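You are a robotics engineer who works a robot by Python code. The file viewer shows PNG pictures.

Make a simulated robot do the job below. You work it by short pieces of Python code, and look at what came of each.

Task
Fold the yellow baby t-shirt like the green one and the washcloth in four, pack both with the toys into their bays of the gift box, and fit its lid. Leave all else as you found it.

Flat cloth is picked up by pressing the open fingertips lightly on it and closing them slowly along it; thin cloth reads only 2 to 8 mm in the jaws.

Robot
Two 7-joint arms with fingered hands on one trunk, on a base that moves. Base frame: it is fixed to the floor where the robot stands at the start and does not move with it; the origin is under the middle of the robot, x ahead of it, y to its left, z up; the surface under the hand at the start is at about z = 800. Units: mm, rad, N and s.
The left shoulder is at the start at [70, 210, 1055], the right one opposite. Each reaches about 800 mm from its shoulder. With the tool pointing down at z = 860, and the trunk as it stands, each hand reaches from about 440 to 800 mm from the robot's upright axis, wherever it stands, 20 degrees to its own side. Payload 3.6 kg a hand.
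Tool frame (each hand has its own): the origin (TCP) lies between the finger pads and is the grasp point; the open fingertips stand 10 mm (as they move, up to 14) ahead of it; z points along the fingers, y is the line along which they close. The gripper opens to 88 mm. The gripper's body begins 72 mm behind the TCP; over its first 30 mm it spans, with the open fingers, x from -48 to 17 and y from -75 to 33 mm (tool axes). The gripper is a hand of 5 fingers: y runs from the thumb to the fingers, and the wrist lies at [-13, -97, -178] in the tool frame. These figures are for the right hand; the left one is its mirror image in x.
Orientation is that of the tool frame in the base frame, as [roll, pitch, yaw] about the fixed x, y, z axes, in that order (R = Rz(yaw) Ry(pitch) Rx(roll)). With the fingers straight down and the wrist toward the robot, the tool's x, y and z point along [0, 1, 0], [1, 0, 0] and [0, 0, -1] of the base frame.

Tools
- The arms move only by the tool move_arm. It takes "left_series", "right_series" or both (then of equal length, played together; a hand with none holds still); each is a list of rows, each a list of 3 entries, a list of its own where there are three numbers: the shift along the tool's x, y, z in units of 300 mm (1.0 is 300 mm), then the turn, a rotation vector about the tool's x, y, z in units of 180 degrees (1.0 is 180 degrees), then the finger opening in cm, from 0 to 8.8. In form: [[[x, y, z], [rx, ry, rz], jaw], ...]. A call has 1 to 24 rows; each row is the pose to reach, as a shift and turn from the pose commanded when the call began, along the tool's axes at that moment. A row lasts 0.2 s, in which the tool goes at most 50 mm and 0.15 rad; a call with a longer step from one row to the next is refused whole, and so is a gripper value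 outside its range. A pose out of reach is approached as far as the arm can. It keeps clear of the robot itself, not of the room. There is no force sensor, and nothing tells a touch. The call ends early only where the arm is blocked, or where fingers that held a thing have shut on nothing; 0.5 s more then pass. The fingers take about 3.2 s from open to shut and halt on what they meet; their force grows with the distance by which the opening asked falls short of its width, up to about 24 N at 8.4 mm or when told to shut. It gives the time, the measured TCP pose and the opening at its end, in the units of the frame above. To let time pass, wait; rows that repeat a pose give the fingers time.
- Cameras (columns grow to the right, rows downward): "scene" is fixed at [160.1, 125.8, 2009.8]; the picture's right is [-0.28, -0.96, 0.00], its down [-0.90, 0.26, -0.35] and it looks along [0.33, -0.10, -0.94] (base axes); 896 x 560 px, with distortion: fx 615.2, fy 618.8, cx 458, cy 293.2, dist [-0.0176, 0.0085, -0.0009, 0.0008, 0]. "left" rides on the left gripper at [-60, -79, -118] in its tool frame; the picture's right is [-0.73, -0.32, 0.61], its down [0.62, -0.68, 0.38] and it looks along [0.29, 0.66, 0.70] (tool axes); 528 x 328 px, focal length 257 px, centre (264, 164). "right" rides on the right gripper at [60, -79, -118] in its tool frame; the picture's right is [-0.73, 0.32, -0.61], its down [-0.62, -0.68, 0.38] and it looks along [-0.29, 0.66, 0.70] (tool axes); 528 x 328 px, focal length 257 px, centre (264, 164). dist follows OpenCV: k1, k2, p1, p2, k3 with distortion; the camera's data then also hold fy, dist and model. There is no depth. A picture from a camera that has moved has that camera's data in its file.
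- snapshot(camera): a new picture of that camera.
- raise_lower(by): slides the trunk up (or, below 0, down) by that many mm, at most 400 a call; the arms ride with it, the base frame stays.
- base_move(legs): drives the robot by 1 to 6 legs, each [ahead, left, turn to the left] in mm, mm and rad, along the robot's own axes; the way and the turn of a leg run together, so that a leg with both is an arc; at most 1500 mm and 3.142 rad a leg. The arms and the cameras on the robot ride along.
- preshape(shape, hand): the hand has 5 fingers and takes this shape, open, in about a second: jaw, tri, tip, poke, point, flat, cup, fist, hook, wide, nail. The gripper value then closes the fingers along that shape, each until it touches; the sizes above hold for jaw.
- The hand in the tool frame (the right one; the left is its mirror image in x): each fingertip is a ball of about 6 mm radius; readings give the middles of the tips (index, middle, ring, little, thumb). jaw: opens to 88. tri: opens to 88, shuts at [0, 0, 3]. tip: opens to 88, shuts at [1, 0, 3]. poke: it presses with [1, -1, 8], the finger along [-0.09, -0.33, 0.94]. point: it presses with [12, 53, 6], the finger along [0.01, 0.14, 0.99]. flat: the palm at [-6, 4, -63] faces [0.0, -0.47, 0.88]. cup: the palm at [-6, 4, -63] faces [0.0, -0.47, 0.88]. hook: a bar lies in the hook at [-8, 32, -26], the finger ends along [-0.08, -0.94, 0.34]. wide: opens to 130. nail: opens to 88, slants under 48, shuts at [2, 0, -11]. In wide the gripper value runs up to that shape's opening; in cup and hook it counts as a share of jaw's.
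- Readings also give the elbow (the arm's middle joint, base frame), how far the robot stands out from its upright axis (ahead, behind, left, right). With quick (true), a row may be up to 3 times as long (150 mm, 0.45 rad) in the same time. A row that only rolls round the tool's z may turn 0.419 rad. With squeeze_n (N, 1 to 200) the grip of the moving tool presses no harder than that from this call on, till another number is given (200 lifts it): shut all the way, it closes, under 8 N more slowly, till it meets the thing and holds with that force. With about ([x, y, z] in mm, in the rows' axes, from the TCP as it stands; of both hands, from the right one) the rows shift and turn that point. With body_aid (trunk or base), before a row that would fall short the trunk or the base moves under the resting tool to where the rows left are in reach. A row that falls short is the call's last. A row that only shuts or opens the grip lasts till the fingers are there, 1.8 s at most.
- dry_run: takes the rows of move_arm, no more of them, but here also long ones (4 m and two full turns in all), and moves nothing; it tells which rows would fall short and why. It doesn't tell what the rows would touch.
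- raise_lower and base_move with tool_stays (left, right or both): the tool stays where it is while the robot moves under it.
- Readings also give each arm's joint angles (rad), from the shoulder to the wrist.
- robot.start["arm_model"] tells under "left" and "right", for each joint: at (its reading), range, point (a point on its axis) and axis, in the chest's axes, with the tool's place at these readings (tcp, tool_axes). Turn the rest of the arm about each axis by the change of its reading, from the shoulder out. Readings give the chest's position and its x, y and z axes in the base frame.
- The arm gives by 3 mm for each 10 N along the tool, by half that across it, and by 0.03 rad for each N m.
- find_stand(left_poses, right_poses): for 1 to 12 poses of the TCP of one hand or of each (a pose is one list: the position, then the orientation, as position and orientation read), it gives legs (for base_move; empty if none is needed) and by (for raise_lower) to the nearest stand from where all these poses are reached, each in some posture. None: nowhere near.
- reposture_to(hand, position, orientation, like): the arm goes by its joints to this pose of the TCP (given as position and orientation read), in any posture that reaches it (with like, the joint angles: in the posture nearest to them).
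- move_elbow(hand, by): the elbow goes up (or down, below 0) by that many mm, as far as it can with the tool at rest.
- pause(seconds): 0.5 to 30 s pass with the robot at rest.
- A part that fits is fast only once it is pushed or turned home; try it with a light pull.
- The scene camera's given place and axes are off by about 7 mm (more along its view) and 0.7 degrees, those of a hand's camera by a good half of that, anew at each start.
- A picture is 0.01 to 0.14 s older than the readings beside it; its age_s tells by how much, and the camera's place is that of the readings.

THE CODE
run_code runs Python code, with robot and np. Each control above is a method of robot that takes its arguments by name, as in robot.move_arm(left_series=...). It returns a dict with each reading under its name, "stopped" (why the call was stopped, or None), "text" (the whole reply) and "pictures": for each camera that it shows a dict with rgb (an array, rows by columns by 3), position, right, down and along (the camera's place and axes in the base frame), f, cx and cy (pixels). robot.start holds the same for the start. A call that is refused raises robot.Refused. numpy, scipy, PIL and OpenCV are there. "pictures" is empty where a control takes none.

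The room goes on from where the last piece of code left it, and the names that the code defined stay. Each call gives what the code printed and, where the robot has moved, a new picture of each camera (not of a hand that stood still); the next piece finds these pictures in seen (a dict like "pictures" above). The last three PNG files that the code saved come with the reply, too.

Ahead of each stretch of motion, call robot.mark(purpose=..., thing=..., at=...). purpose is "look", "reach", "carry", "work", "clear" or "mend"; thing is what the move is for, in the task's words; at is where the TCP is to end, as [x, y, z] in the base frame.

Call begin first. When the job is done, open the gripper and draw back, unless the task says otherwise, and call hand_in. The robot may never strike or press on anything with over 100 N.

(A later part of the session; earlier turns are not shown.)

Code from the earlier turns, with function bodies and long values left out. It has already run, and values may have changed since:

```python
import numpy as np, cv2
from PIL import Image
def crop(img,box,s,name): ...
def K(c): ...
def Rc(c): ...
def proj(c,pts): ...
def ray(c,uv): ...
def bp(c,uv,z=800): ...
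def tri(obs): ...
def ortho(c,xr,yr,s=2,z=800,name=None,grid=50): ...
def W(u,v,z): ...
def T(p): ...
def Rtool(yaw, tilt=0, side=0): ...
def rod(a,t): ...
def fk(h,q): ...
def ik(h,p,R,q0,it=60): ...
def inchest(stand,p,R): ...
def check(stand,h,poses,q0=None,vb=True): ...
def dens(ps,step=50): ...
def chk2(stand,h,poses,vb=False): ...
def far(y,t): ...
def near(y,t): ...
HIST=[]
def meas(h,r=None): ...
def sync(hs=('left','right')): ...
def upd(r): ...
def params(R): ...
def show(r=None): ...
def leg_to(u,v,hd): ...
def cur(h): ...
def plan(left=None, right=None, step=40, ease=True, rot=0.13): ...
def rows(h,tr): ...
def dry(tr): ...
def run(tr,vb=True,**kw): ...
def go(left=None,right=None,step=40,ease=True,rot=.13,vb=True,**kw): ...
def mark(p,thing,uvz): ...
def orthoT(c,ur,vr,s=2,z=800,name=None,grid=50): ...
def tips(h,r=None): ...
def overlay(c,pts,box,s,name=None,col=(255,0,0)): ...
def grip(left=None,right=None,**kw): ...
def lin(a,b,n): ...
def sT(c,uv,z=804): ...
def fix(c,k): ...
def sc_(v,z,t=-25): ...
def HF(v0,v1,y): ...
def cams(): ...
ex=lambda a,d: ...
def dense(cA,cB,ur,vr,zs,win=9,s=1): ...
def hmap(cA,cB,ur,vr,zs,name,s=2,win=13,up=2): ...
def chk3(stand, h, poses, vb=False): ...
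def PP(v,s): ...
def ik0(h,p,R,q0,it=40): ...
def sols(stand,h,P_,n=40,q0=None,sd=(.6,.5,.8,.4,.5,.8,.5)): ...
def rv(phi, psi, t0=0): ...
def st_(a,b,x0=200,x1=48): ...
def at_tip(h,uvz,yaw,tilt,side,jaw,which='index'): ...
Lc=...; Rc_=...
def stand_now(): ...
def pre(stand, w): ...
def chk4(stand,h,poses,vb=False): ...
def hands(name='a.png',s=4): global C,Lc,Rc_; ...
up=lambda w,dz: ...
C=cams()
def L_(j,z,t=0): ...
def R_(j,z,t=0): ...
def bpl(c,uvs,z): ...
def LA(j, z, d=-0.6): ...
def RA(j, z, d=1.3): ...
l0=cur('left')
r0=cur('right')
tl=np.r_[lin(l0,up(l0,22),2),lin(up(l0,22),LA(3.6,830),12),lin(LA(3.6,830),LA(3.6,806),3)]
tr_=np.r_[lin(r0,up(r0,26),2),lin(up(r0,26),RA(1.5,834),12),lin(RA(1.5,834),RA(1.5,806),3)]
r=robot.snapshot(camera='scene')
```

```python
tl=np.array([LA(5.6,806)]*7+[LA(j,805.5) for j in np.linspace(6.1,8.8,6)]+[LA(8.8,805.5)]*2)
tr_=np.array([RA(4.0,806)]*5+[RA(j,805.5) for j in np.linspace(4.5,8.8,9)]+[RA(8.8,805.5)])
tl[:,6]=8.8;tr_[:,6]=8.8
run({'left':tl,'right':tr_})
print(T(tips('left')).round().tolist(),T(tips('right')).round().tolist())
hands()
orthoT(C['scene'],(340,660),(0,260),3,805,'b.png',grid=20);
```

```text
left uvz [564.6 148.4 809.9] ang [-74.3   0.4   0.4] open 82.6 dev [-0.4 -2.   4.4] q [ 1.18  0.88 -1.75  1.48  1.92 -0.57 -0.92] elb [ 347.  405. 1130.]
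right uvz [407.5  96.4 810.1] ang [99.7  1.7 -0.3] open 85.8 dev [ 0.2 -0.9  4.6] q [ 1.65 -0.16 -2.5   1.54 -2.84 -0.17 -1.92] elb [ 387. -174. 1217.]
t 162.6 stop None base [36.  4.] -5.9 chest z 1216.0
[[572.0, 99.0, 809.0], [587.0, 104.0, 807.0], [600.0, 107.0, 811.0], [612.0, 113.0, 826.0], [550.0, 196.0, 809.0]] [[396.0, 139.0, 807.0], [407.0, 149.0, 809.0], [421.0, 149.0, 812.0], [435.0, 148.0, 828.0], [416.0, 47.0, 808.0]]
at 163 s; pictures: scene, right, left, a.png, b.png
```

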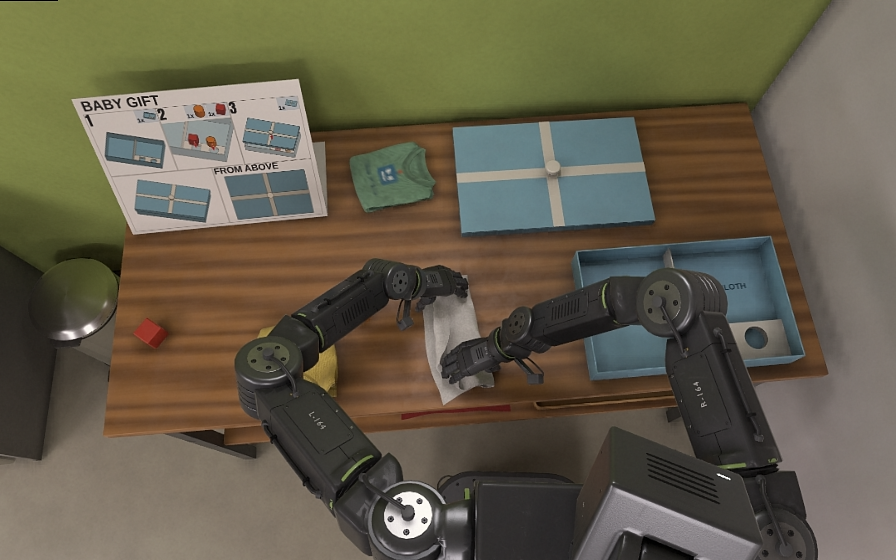

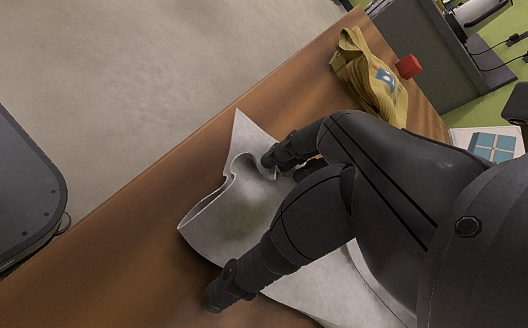

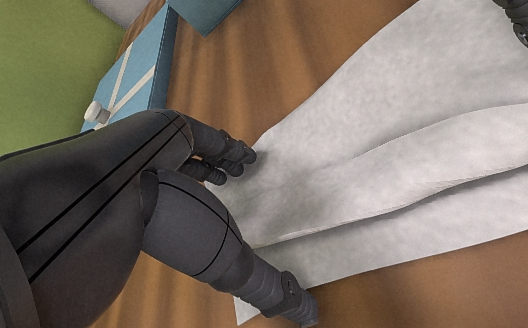

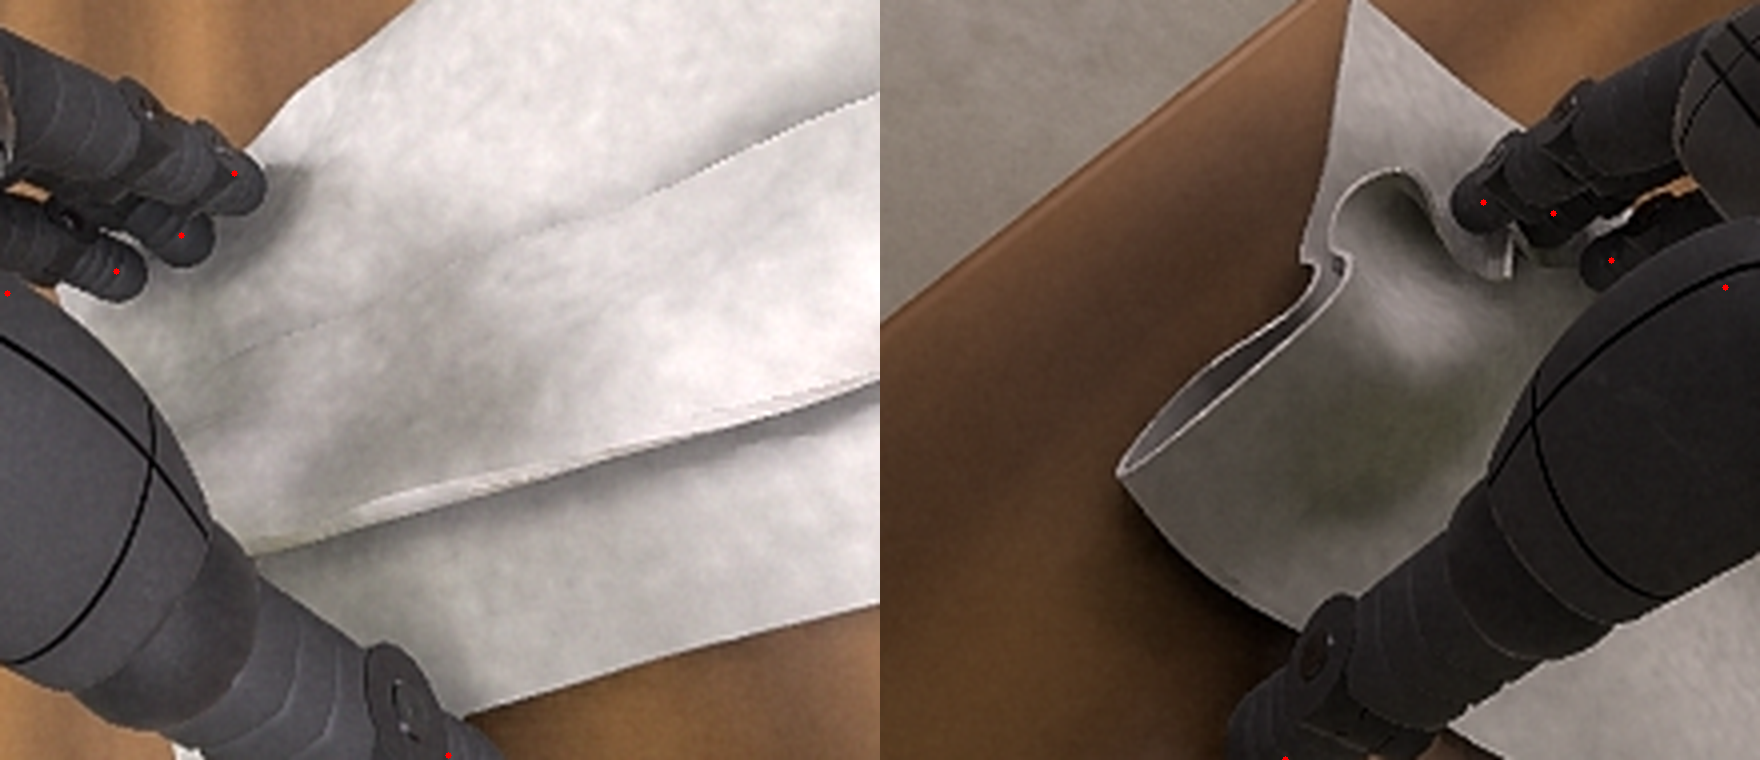

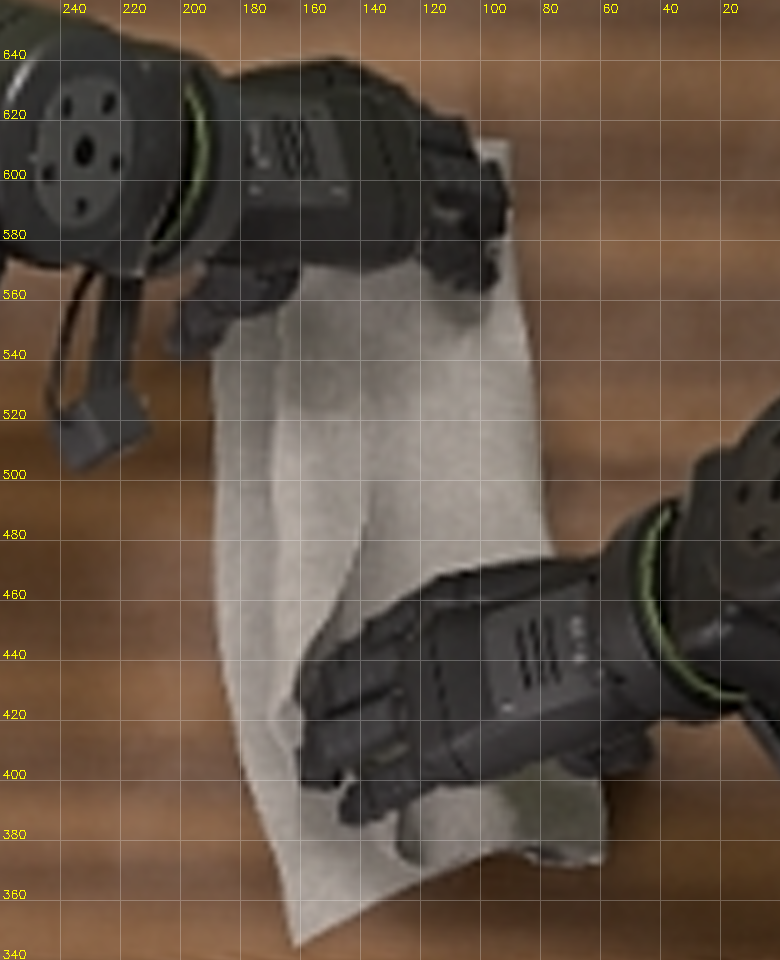

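```python
r0=cur('right')
go(None,[r0+[0,8,12,-2,0,0,0],r0+[0,10,40,-8,0,0,0]],step=14)
hands()
orthoT(C['scene'],(340,660),(0,260),3,805,'b.png',grid=20);
```

```text
left uvz [564.6 149.2 809.7] ang [-74.    0.6   0.3] open 82.9 dev [-0.4 -1.2  4.2] q [ 1.18  0.88 -1.74  1.48  1.92 -0.56 -0.92] elb [ 347.  406. 1130.]
right uvz [407.1 107.  845.2] ang [92.   0.8 -0.1] open 86.2 dev [-0.2 -0.2 -0.3] q [ 1.76 -0.17 -2.46  1.66 -2.75 -0.05 -1.83] elb [ 384. -172. 1251.]
t 164.9 stop None base [36.  4.] -5.9 chest z 1216.0
at 165 s; pictures: scene, right, a.png, b.png
```

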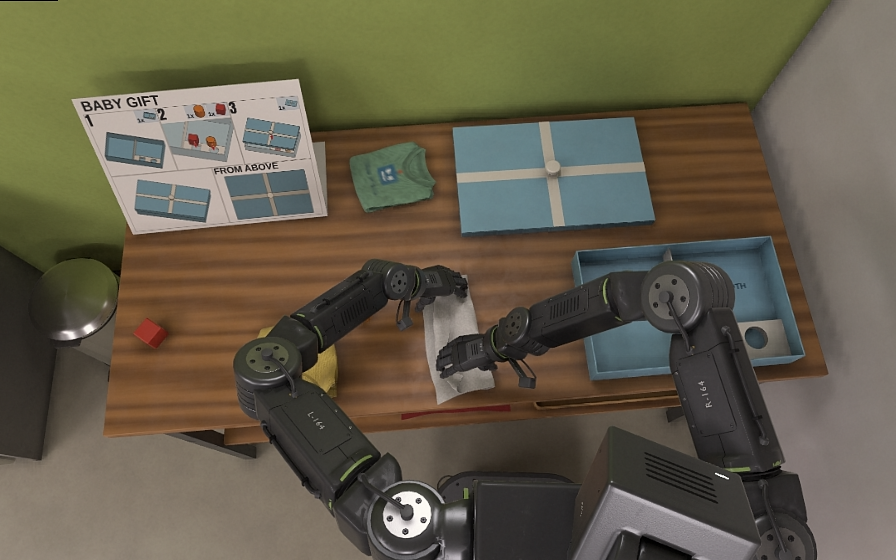

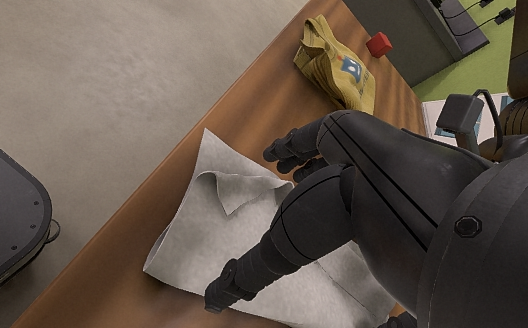

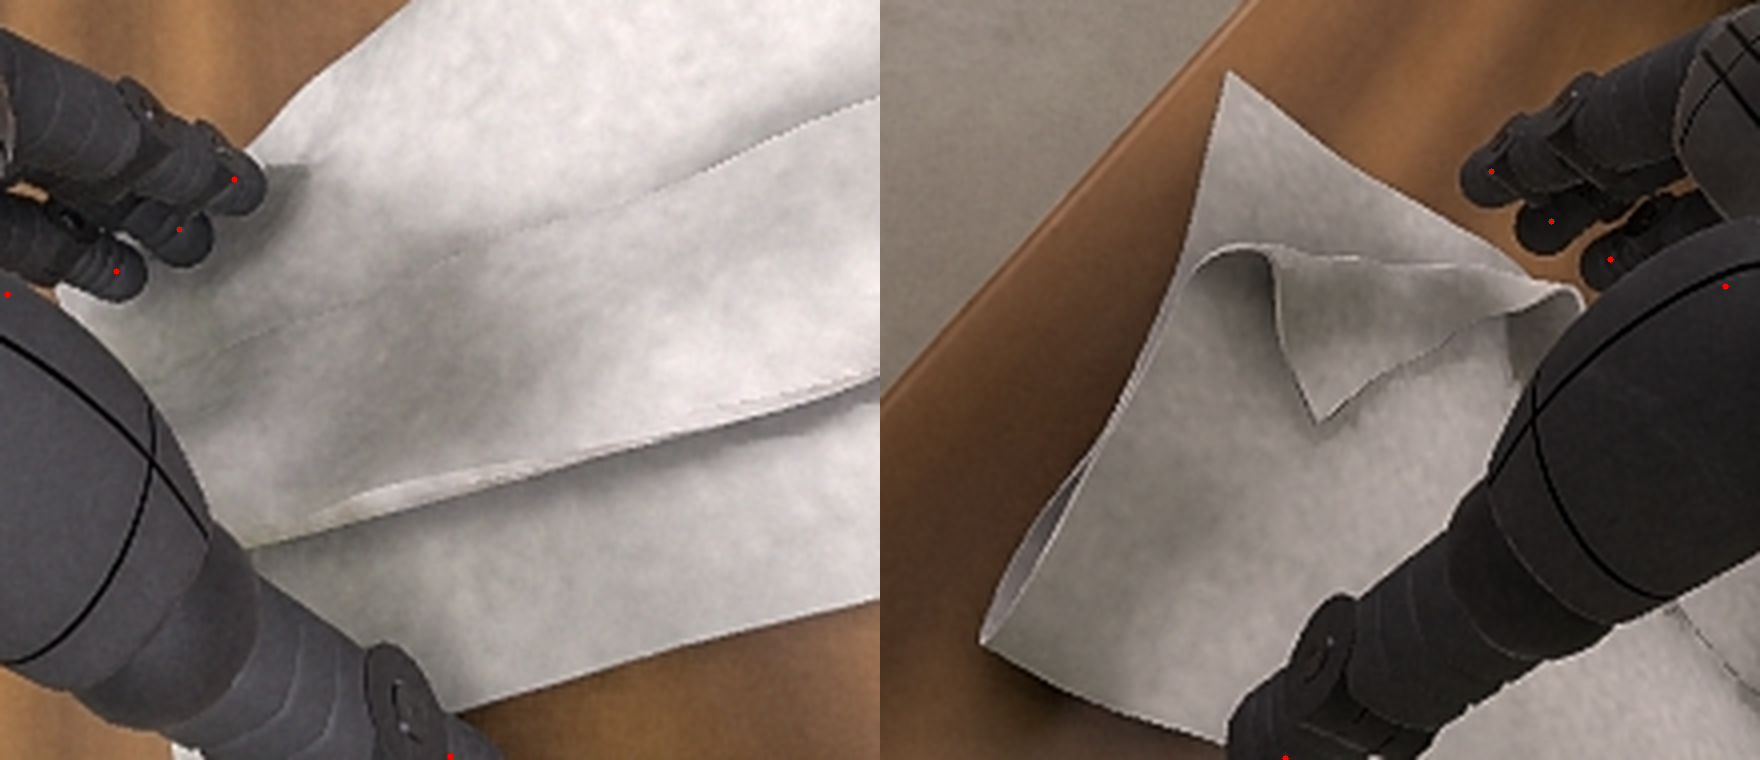

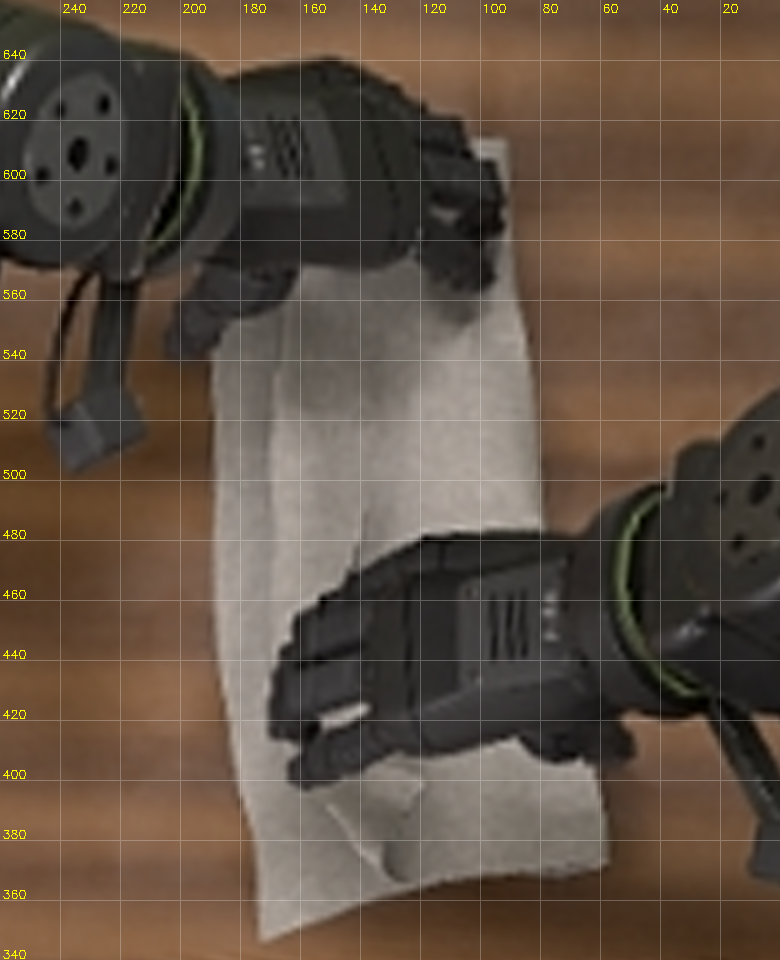

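```python
cl=lambda L:[(190+x/4,110+y/4) for x,y in L];cr=lambda L:[(118+(x-880)/4,110+y/4) for x,y in L]
print('Ledge',bpl(Lc,cl([(190,400),(230,352),(430,265),(620,205),(875,98)]),804))
print('Lfold',bpl(Lc,cl([(60,288),(245,150),(320,75),(410,2)]),803),bpl(Lc,[(360,50),(417,0)],803))
print('Lbend',bpl(Lc,cl([(250,548),(560,465),(875,378)]),806),'Lleft',bpl(Lc,cl([(460,712),(875,600)])+[(237,324)],801))
print('Rfold',bpl(Rc_,[(144,270),(175,287),(240,312),(300,326)],803),'corner',bpl(Rc_,[(205,128),(228,216)],802))
```

```text
Ledge [[590.0, 135.0], [581.0, 130.0], [541.0, 131.0], [512.0, 135.0], [479.0, 136.0]]
Lfold [[625.0, 97.0], [574.0, 90.0], [555.0, 83.0], [535.0, 79.0]] [[480.0, 64.0], [442.0, 54.0]]
Lbend [[578.0, 164.0], [529.0, 167.0], [492.0, 169.0]] Lleft [[551.0, 191.0], [501.0, 189.0], [598.0, 201.0]]
Rfold [[380.0, 60.0], [400.0, 61.0], [447.0, 69.0], [499.0, 84.0]] corner [[355.0, 170.0], [409.0, 119.0]]
at 165 s; pictures: none, as the robot has not moved
```

```python
mark('mend','washcloth',(398,84,807))
gl=np.array(at_tip('left',(533,124,800),-85,0,0,3.2,'thumb'));gl[2]=806.5;gl[4]=.5
gr=np.array(at_tip('right',(398,63,800),90,0,0,3.4,'thumb'));gr[2]=806.5;gr[4]=.5;print(gl,gr)
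l0=cur('left');r0=cur('right')
tl=np.r_[lin(l0,up(l0,24),2),lin(up(l0,24),up(gl,26),10),lin(up(gl,26),gl,3)];tl[2:,6]=3.2;tl[:2,6]=8.8
tr_=np.r_[lin(r0,up(gr,28),12),lin(up(gr,28),gr,3)];tr_[:,6]=3.4
run({'left':tl,'right':tr_})
print(T(tips('left')).round().tolist(),T(tips('right')).round().tolist())
hands()
```

```text
[ 5.34917426e+02  1.02083717e+02  8.06500000e+02 -8.50000000e+01
  5.00000000e-01  0.00000000e+00  3.20000000e+00] [3.980e+02 8.600e+01 8.065e+02 9.000e+01 5.000e-01 0.000e+00 3.400e+00]
left uvz [534.1 101.6 810.6] ang [-84.8   0.3   0.2] open 34.4 dev [-0.9 -0.5  4.1] q [ 1.21  0.81 -1.79  1.54  1.9  -0.6  -0.96] elb [ 361.  388. 1130.]
right uvz [398.2  86.  811.1] ang [90.   0.7 -0.2] open 35.0 dev [0.2 0.  4.6] q [ 1.62 -0.08 -2.44  1.66 -2.33  0.05 -2.38] elb [ 389. -200. 1213.]
t 168.5 stop None base [36.  4.] -5.9 chest z 1218.6
[[529.0, 79.0, 808.0], [545.0, 81.0, 809.0], [559.0, 81.0, 811.0], [572.0, 81.0, 821.0], [532.0, 124.0, 808.0]] [[394.0, 110.0, 808.0], [407.0, 110.0, 808.0], [421.0, 108.0, 812.0], [434.0, 111.0, 821.0], [399.0, 62.0, 808.0]]
at 169 s; pictures: scene, right, left, a.png
```

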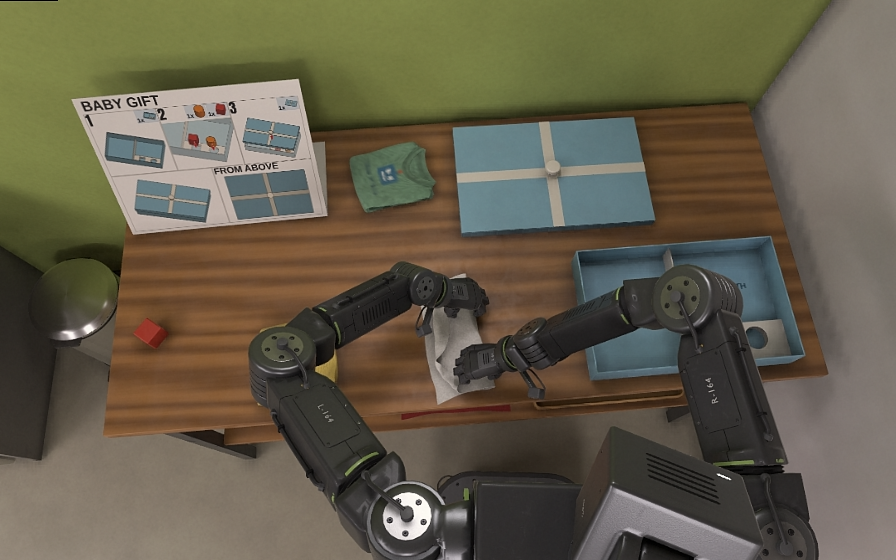

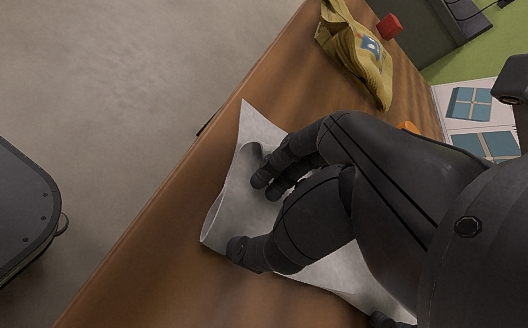

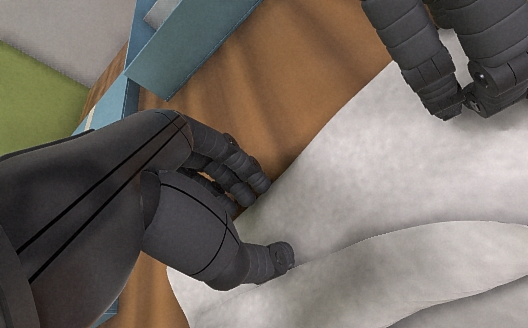

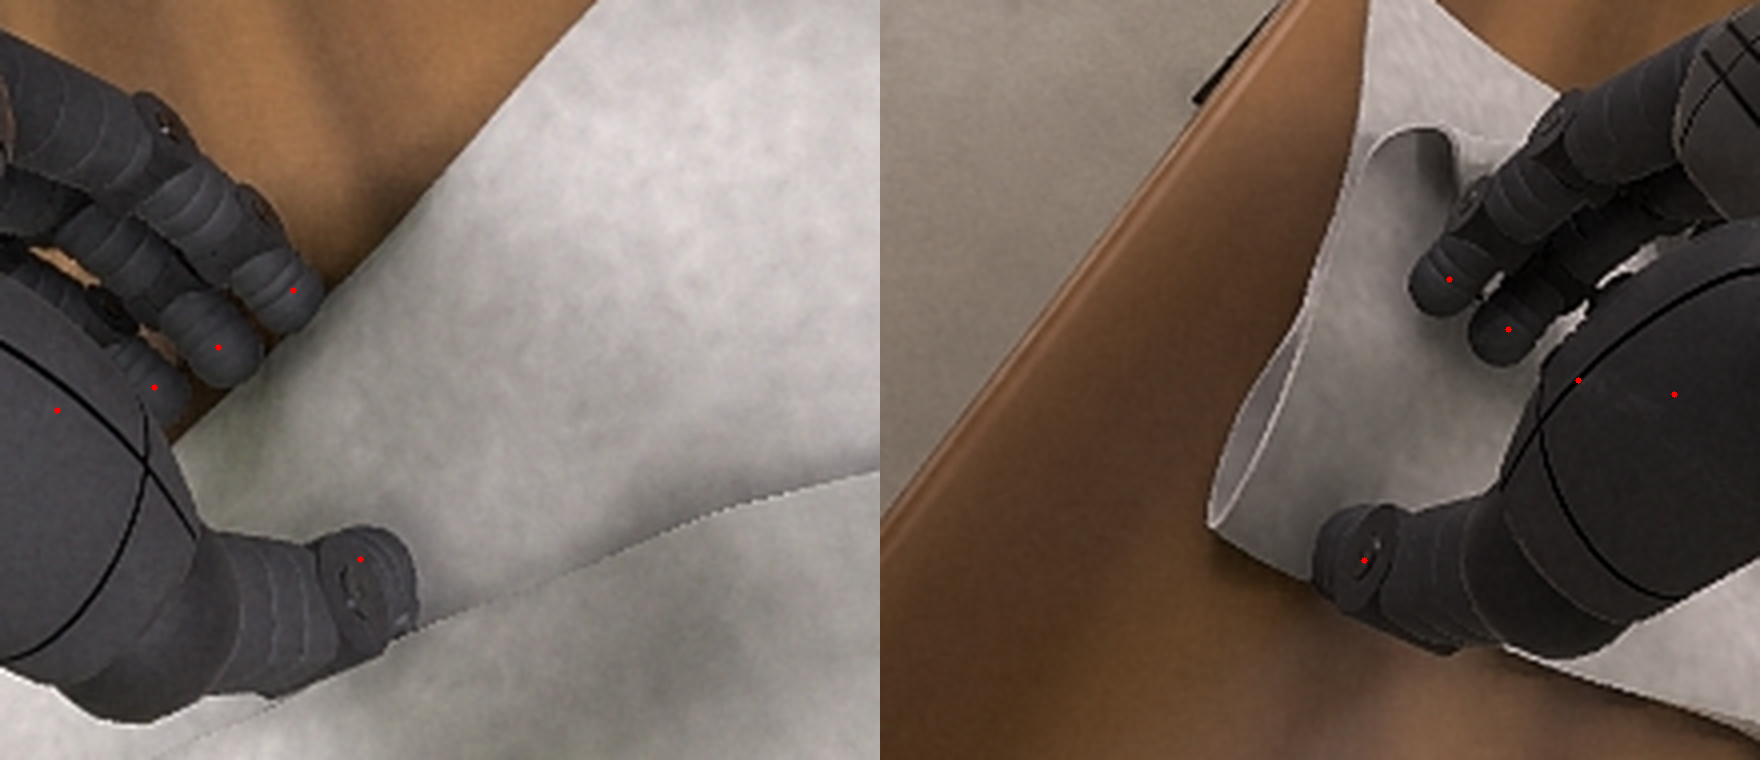

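```python
import inspect
show()
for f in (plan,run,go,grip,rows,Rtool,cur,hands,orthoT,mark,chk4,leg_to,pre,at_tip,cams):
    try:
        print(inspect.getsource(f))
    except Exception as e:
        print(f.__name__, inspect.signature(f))
c=cams()
hands('h0')
```

```text
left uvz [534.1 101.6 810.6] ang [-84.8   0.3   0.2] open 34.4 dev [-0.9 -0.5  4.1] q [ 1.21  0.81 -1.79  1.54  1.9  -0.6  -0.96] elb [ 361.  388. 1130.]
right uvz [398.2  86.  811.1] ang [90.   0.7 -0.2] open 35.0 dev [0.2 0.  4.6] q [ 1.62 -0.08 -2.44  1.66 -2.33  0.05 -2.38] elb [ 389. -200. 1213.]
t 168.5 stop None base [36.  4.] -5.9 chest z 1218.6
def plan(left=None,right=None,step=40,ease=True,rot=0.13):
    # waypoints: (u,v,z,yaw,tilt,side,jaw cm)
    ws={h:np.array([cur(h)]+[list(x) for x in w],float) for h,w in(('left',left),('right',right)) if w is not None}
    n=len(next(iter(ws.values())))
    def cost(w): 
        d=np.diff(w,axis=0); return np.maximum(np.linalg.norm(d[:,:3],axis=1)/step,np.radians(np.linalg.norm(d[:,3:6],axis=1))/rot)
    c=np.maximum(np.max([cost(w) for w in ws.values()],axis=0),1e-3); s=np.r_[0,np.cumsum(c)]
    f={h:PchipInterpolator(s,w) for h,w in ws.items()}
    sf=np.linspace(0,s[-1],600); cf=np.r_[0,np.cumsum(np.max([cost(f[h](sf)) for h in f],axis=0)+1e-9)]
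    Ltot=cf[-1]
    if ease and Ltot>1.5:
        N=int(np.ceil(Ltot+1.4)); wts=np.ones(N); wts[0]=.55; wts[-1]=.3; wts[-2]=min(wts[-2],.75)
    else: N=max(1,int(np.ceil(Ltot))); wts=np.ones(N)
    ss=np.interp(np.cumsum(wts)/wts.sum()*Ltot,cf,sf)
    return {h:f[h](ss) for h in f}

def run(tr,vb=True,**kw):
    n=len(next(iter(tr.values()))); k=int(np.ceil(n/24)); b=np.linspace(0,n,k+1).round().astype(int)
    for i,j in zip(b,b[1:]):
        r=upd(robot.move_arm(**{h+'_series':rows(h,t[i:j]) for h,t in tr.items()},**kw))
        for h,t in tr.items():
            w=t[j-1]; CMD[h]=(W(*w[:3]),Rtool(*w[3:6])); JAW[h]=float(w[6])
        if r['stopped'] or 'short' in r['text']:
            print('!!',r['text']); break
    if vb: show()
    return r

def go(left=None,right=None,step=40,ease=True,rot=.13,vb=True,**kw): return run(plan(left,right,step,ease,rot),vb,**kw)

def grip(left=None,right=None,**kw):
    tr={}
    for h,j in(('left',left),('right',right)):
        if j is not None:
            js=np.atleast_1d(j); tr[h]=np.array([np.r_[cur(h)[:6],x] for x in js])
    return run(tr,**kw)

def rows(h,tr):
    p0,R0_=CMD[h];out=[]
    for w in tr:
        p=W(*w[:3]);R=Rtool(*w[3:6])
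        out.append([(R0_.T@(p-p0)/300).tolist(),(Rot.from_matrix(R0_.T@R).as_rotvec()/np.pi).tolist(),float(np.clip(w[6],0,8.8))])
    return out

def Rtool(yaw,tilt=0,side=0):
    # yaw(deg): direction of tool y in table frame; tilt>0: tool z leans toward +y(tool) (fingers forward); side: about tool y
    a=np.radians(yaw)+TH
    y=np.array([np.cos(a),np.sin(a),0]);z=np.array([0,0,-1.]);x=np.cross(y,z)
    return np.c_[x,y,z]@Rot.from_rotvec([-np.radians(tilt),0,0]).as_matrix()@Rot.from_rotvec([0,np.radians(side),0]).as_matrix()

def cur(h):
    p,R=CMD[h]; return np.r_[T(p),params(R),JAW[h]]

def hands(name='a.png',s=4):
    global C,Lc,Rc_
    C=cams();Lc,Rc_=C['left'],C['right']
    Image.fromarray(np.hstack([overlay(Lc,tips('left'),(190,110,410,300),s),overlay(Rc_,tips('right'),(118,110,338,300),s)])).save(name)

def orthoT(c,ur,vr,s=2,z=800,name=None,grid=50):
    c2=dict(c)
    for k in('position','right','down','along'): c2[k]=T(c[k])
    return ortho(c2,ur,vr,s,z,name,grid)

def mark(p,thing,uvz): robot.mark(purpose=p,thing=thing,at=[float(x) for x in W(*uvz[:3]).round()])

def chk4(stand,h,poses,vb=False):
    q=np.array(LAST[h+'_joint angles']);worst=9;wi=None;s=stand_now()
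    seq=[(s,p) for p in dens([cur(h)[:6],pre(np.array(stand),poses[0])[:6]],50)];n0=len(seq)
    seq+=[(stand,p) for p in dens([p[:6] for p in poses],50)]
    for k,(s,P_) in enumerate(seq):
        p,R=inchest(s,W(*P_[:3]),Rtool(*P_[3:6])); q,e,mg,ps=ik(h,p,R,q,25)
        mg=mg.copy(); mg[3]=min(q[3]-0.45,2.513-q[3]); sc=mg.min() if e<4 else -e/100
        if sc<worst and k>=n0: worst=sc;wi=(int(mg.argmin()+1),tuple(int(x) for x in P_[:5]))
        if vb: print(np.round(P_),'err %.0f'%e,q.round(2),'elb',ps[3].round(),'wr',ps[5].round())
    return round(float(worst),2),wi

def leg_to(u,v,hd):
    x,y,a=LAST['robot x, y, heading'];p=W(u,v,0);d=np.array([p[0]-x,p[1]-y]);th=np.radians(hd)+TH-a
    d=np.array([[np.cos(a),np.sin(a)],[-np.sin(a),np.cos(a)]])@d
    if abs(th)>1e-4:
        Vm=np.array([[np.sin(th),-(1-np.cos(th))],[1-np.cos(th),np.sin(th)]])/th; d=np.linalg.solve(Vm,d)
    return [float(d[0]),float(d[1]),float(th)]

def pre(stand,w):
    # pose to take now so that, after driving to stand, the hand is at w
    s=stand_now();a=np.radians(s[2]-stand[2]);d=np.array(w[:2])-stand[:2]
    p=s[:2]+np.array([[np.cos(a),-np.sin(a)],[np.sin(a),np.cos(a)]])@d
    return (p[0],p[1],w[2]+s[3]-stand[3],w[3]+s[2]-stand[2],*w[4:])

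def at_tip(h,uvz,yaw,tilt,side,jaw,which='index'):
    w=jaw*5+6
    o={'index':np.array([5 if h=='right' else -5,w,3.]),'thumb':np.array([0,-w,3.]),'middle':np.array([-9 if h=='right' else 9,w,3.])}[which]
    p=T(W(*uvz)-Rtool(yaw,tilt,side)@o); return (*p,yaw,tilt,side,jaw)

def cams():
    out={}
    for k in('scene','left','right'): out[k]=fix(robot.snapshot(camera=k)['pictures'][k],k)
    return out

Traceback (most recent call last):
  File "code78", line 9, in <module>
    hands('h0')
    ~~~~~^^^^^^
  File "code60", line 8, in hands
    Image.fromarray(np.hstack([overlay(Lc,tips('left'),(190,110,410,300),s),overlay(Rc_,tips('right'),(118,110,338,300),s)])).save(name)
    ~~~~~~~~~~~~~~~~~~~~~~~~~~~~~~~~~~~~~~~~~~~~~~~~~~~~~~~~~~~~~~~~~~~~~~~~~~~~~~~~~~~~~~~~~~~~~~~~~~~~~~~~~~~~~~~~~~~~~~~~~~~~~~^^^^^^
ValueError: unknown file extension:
at 169 s; pictures: none, as the robot has not moved
```

```python
hands('h0.png')
Image.fromarray(C['scene']['rgb']).resize((1792,1120),Image.LANCZOS).save('s0.png')
```

```text
at 169 s; pictures: h0.png, s0.png
```

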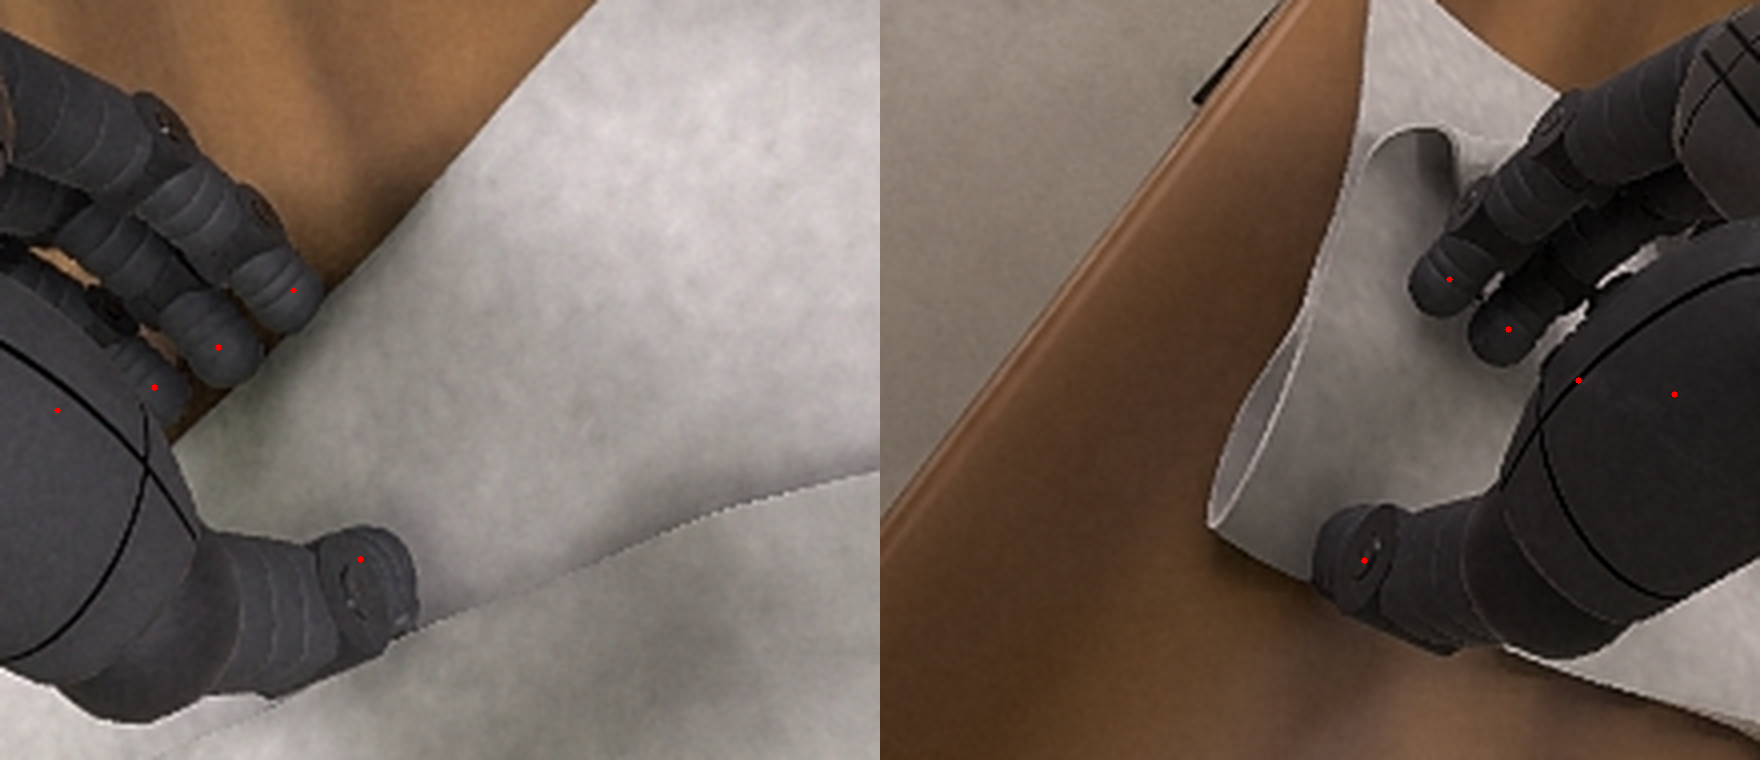

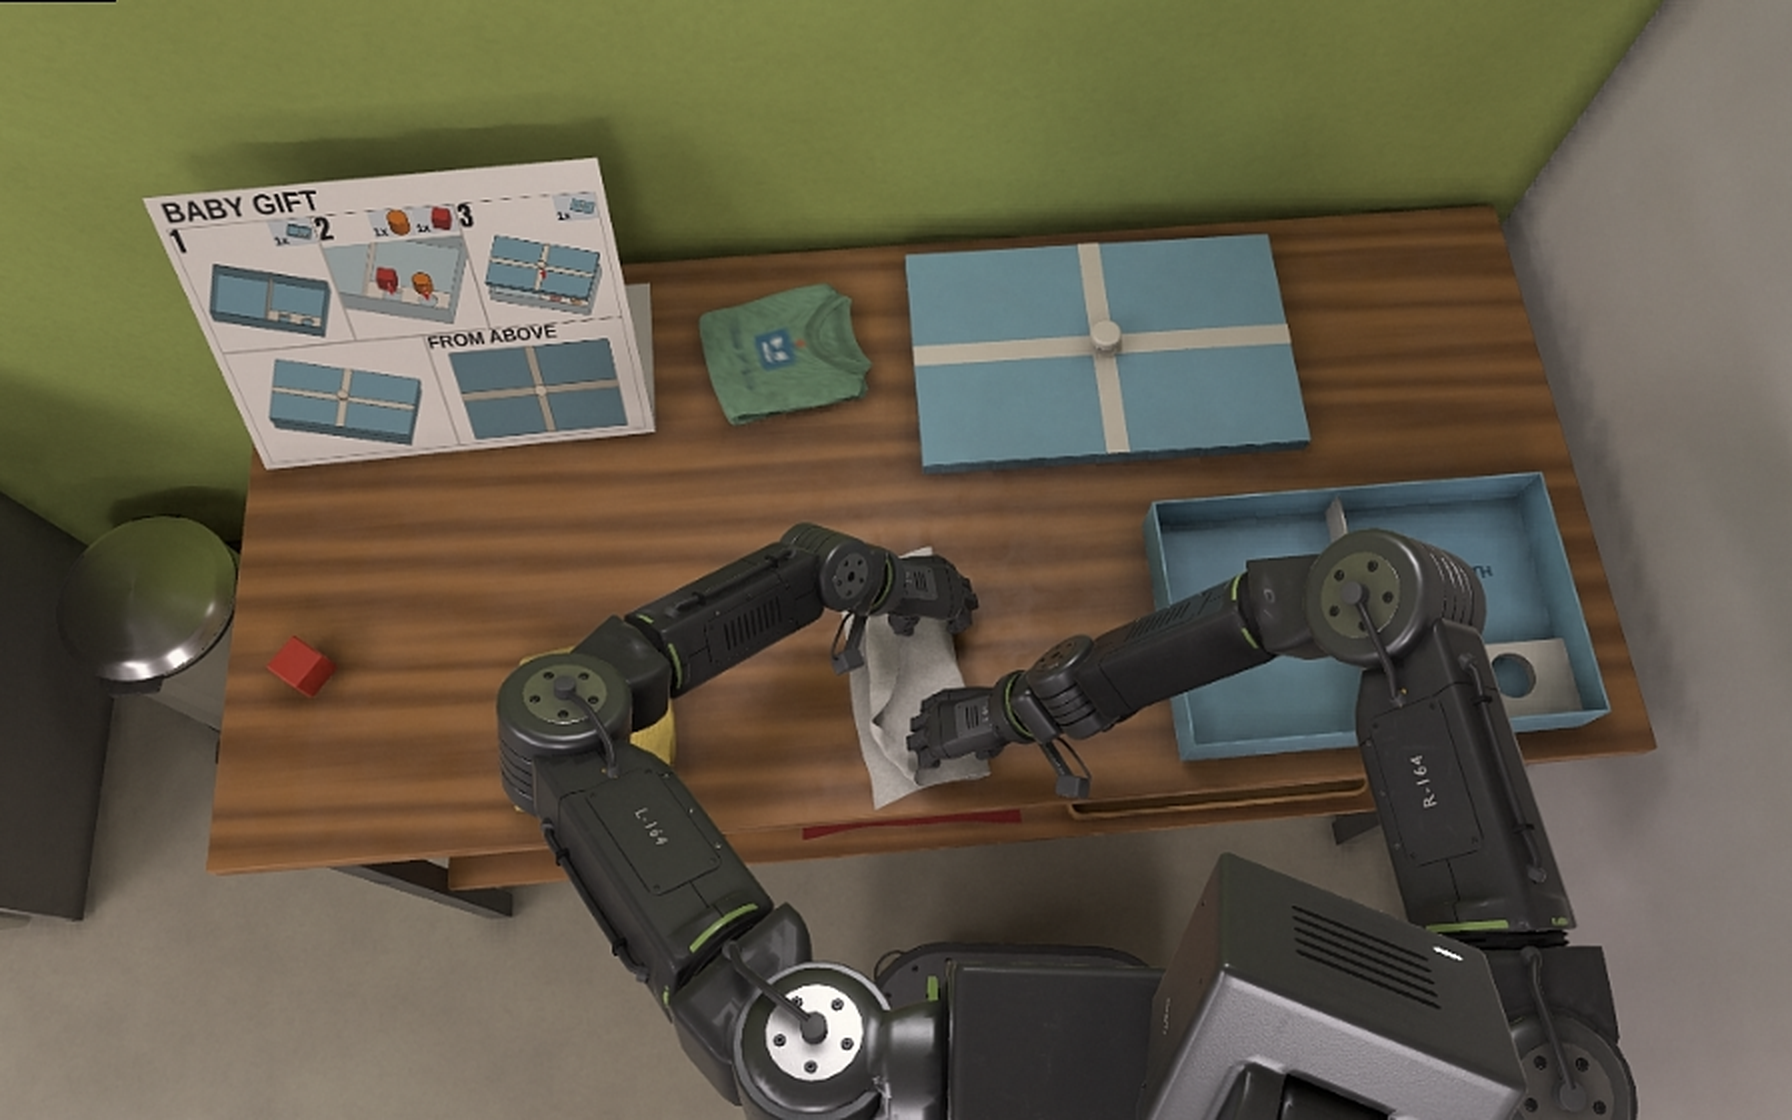

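```python
mark('mend','washcloth',cur('left'))
grip([0,0],[0,0],squeeze_n=12)
hands('h0.png')
```

```text
left uvz [534.3 101.3 809.5] ang [-84.8   0.7   0.2] open 13.4 dev [-0.6 -0.7  3. ] q [ 1.2   0.81 -1.78  1.54  1.91 -0.59 -0.97] elb [ 361.  388. 1128.]
right uvz [398.   87.3 810.6] ang [90.1  0.8 -0.2] open 5.8 dev [-0.   1.3  4.1] q [ 1.62 -0.07 -2.44  1.66 -2.33  0.05 -2.38] elb [ 389. -201. 1212.]
t 171.4 stop None base [36.  4.] -5.9 chest z 1218.2
at 172 s; pictures: scene, right, left, h0.png
```

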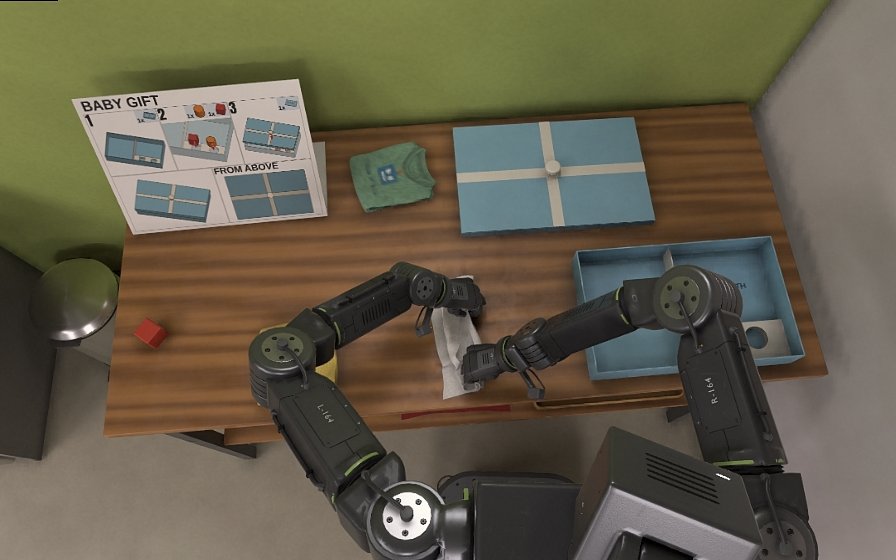

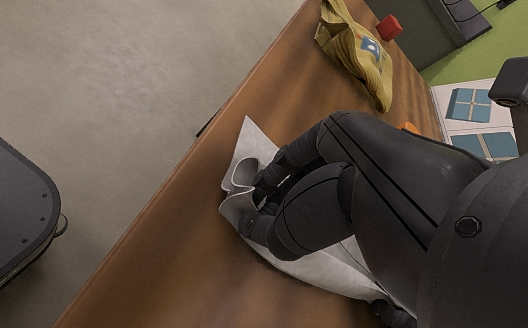

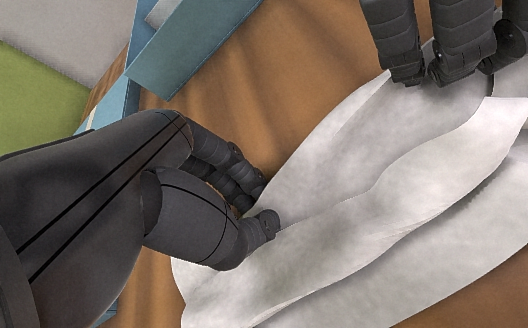

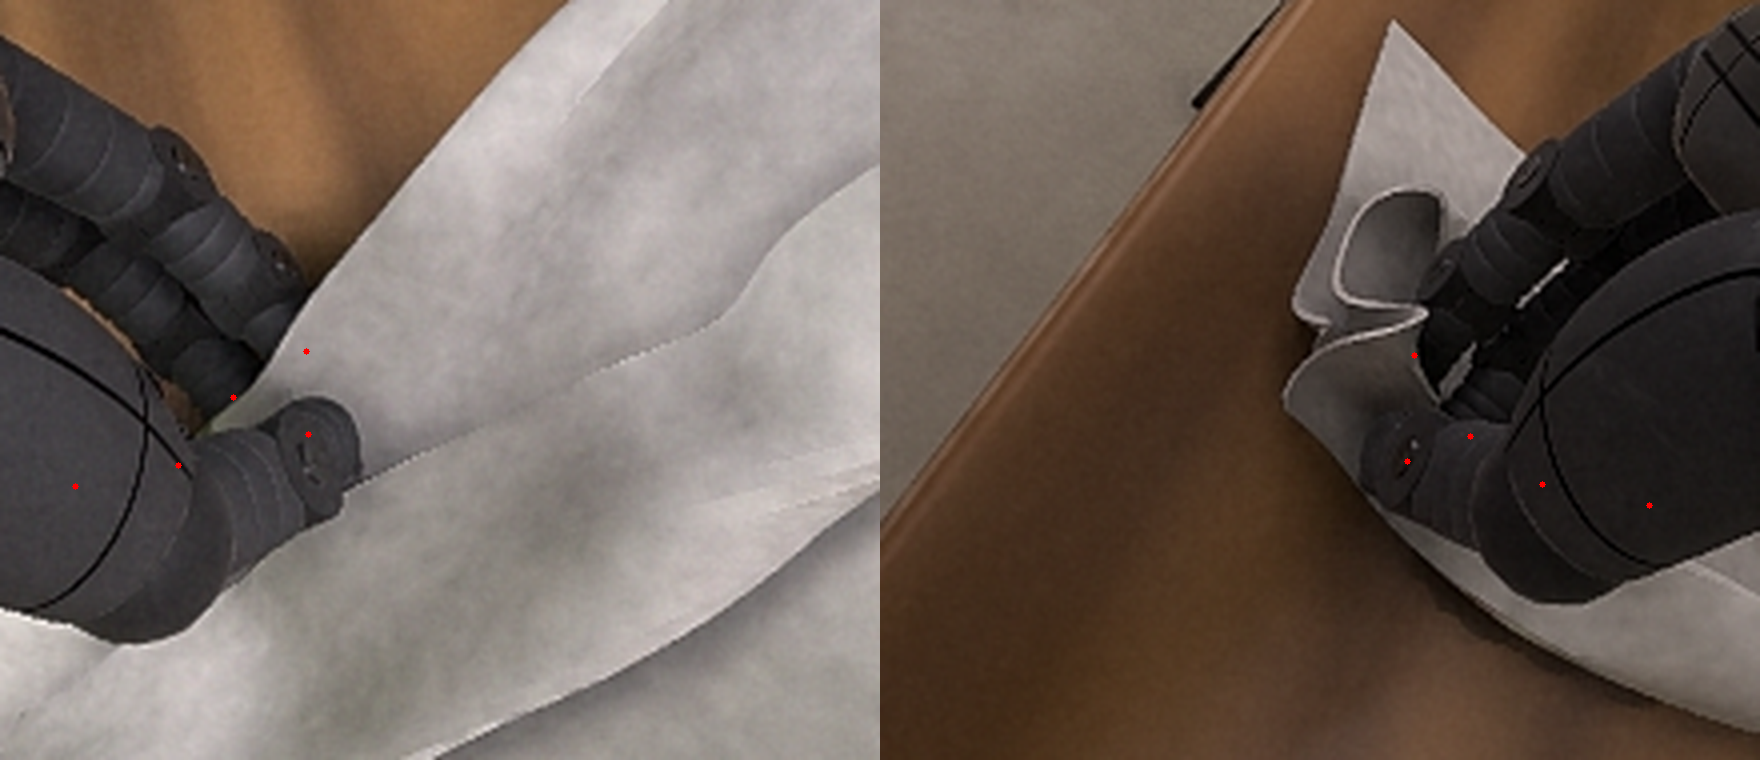

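```python
l=cur('left');r=cur('right')
tr={'left':np.array([up(l,d) for d in (2,4,7,11,18,28)]),'right':np.array([up(r,d) for d in (2,4,7,11,18,28)])}
print(tr['left'][-1],tr['right'][-1])
mark('mend','washcloth',tr['left'][-1])
run(tr)
hands('h0.png')
```

```text
[ 5.34917426e+02  1.02083717e+02  8.34500000e+02 -8.50000000e+01
  5.00000000e-01  6.36110936e-15  0.00000000e+00] [3.980e+02 8.600e+01 8.345e+02 9.000e+01 5.000e-01 0.000e+00 0.000e+00]
left uvz [534.5 102.  834.6] ang [-84.8   0.5   0.1] open 4.6 dev [-0.4 -0.1  0.1] q [ 1.26  0.84 -1.79  1.61  1.88 -0.62 -0.9 ] elb [ 359.  396. 1143.]
right uvz [398.   85.9 834.8] ang [90.   0.6 -0.1] open 0.5 dev [-0.  -0.1  0.3] q [ 1.68 -0.04 -2.4   1.73 -2.06  0.08 -2.62] elb [ 388. -208. 1231.]
t 174.5 stop None base [36.  4.] -5.9 chest z 1218.3
at 174 s; pictures: scene, right, left, h0.png
```

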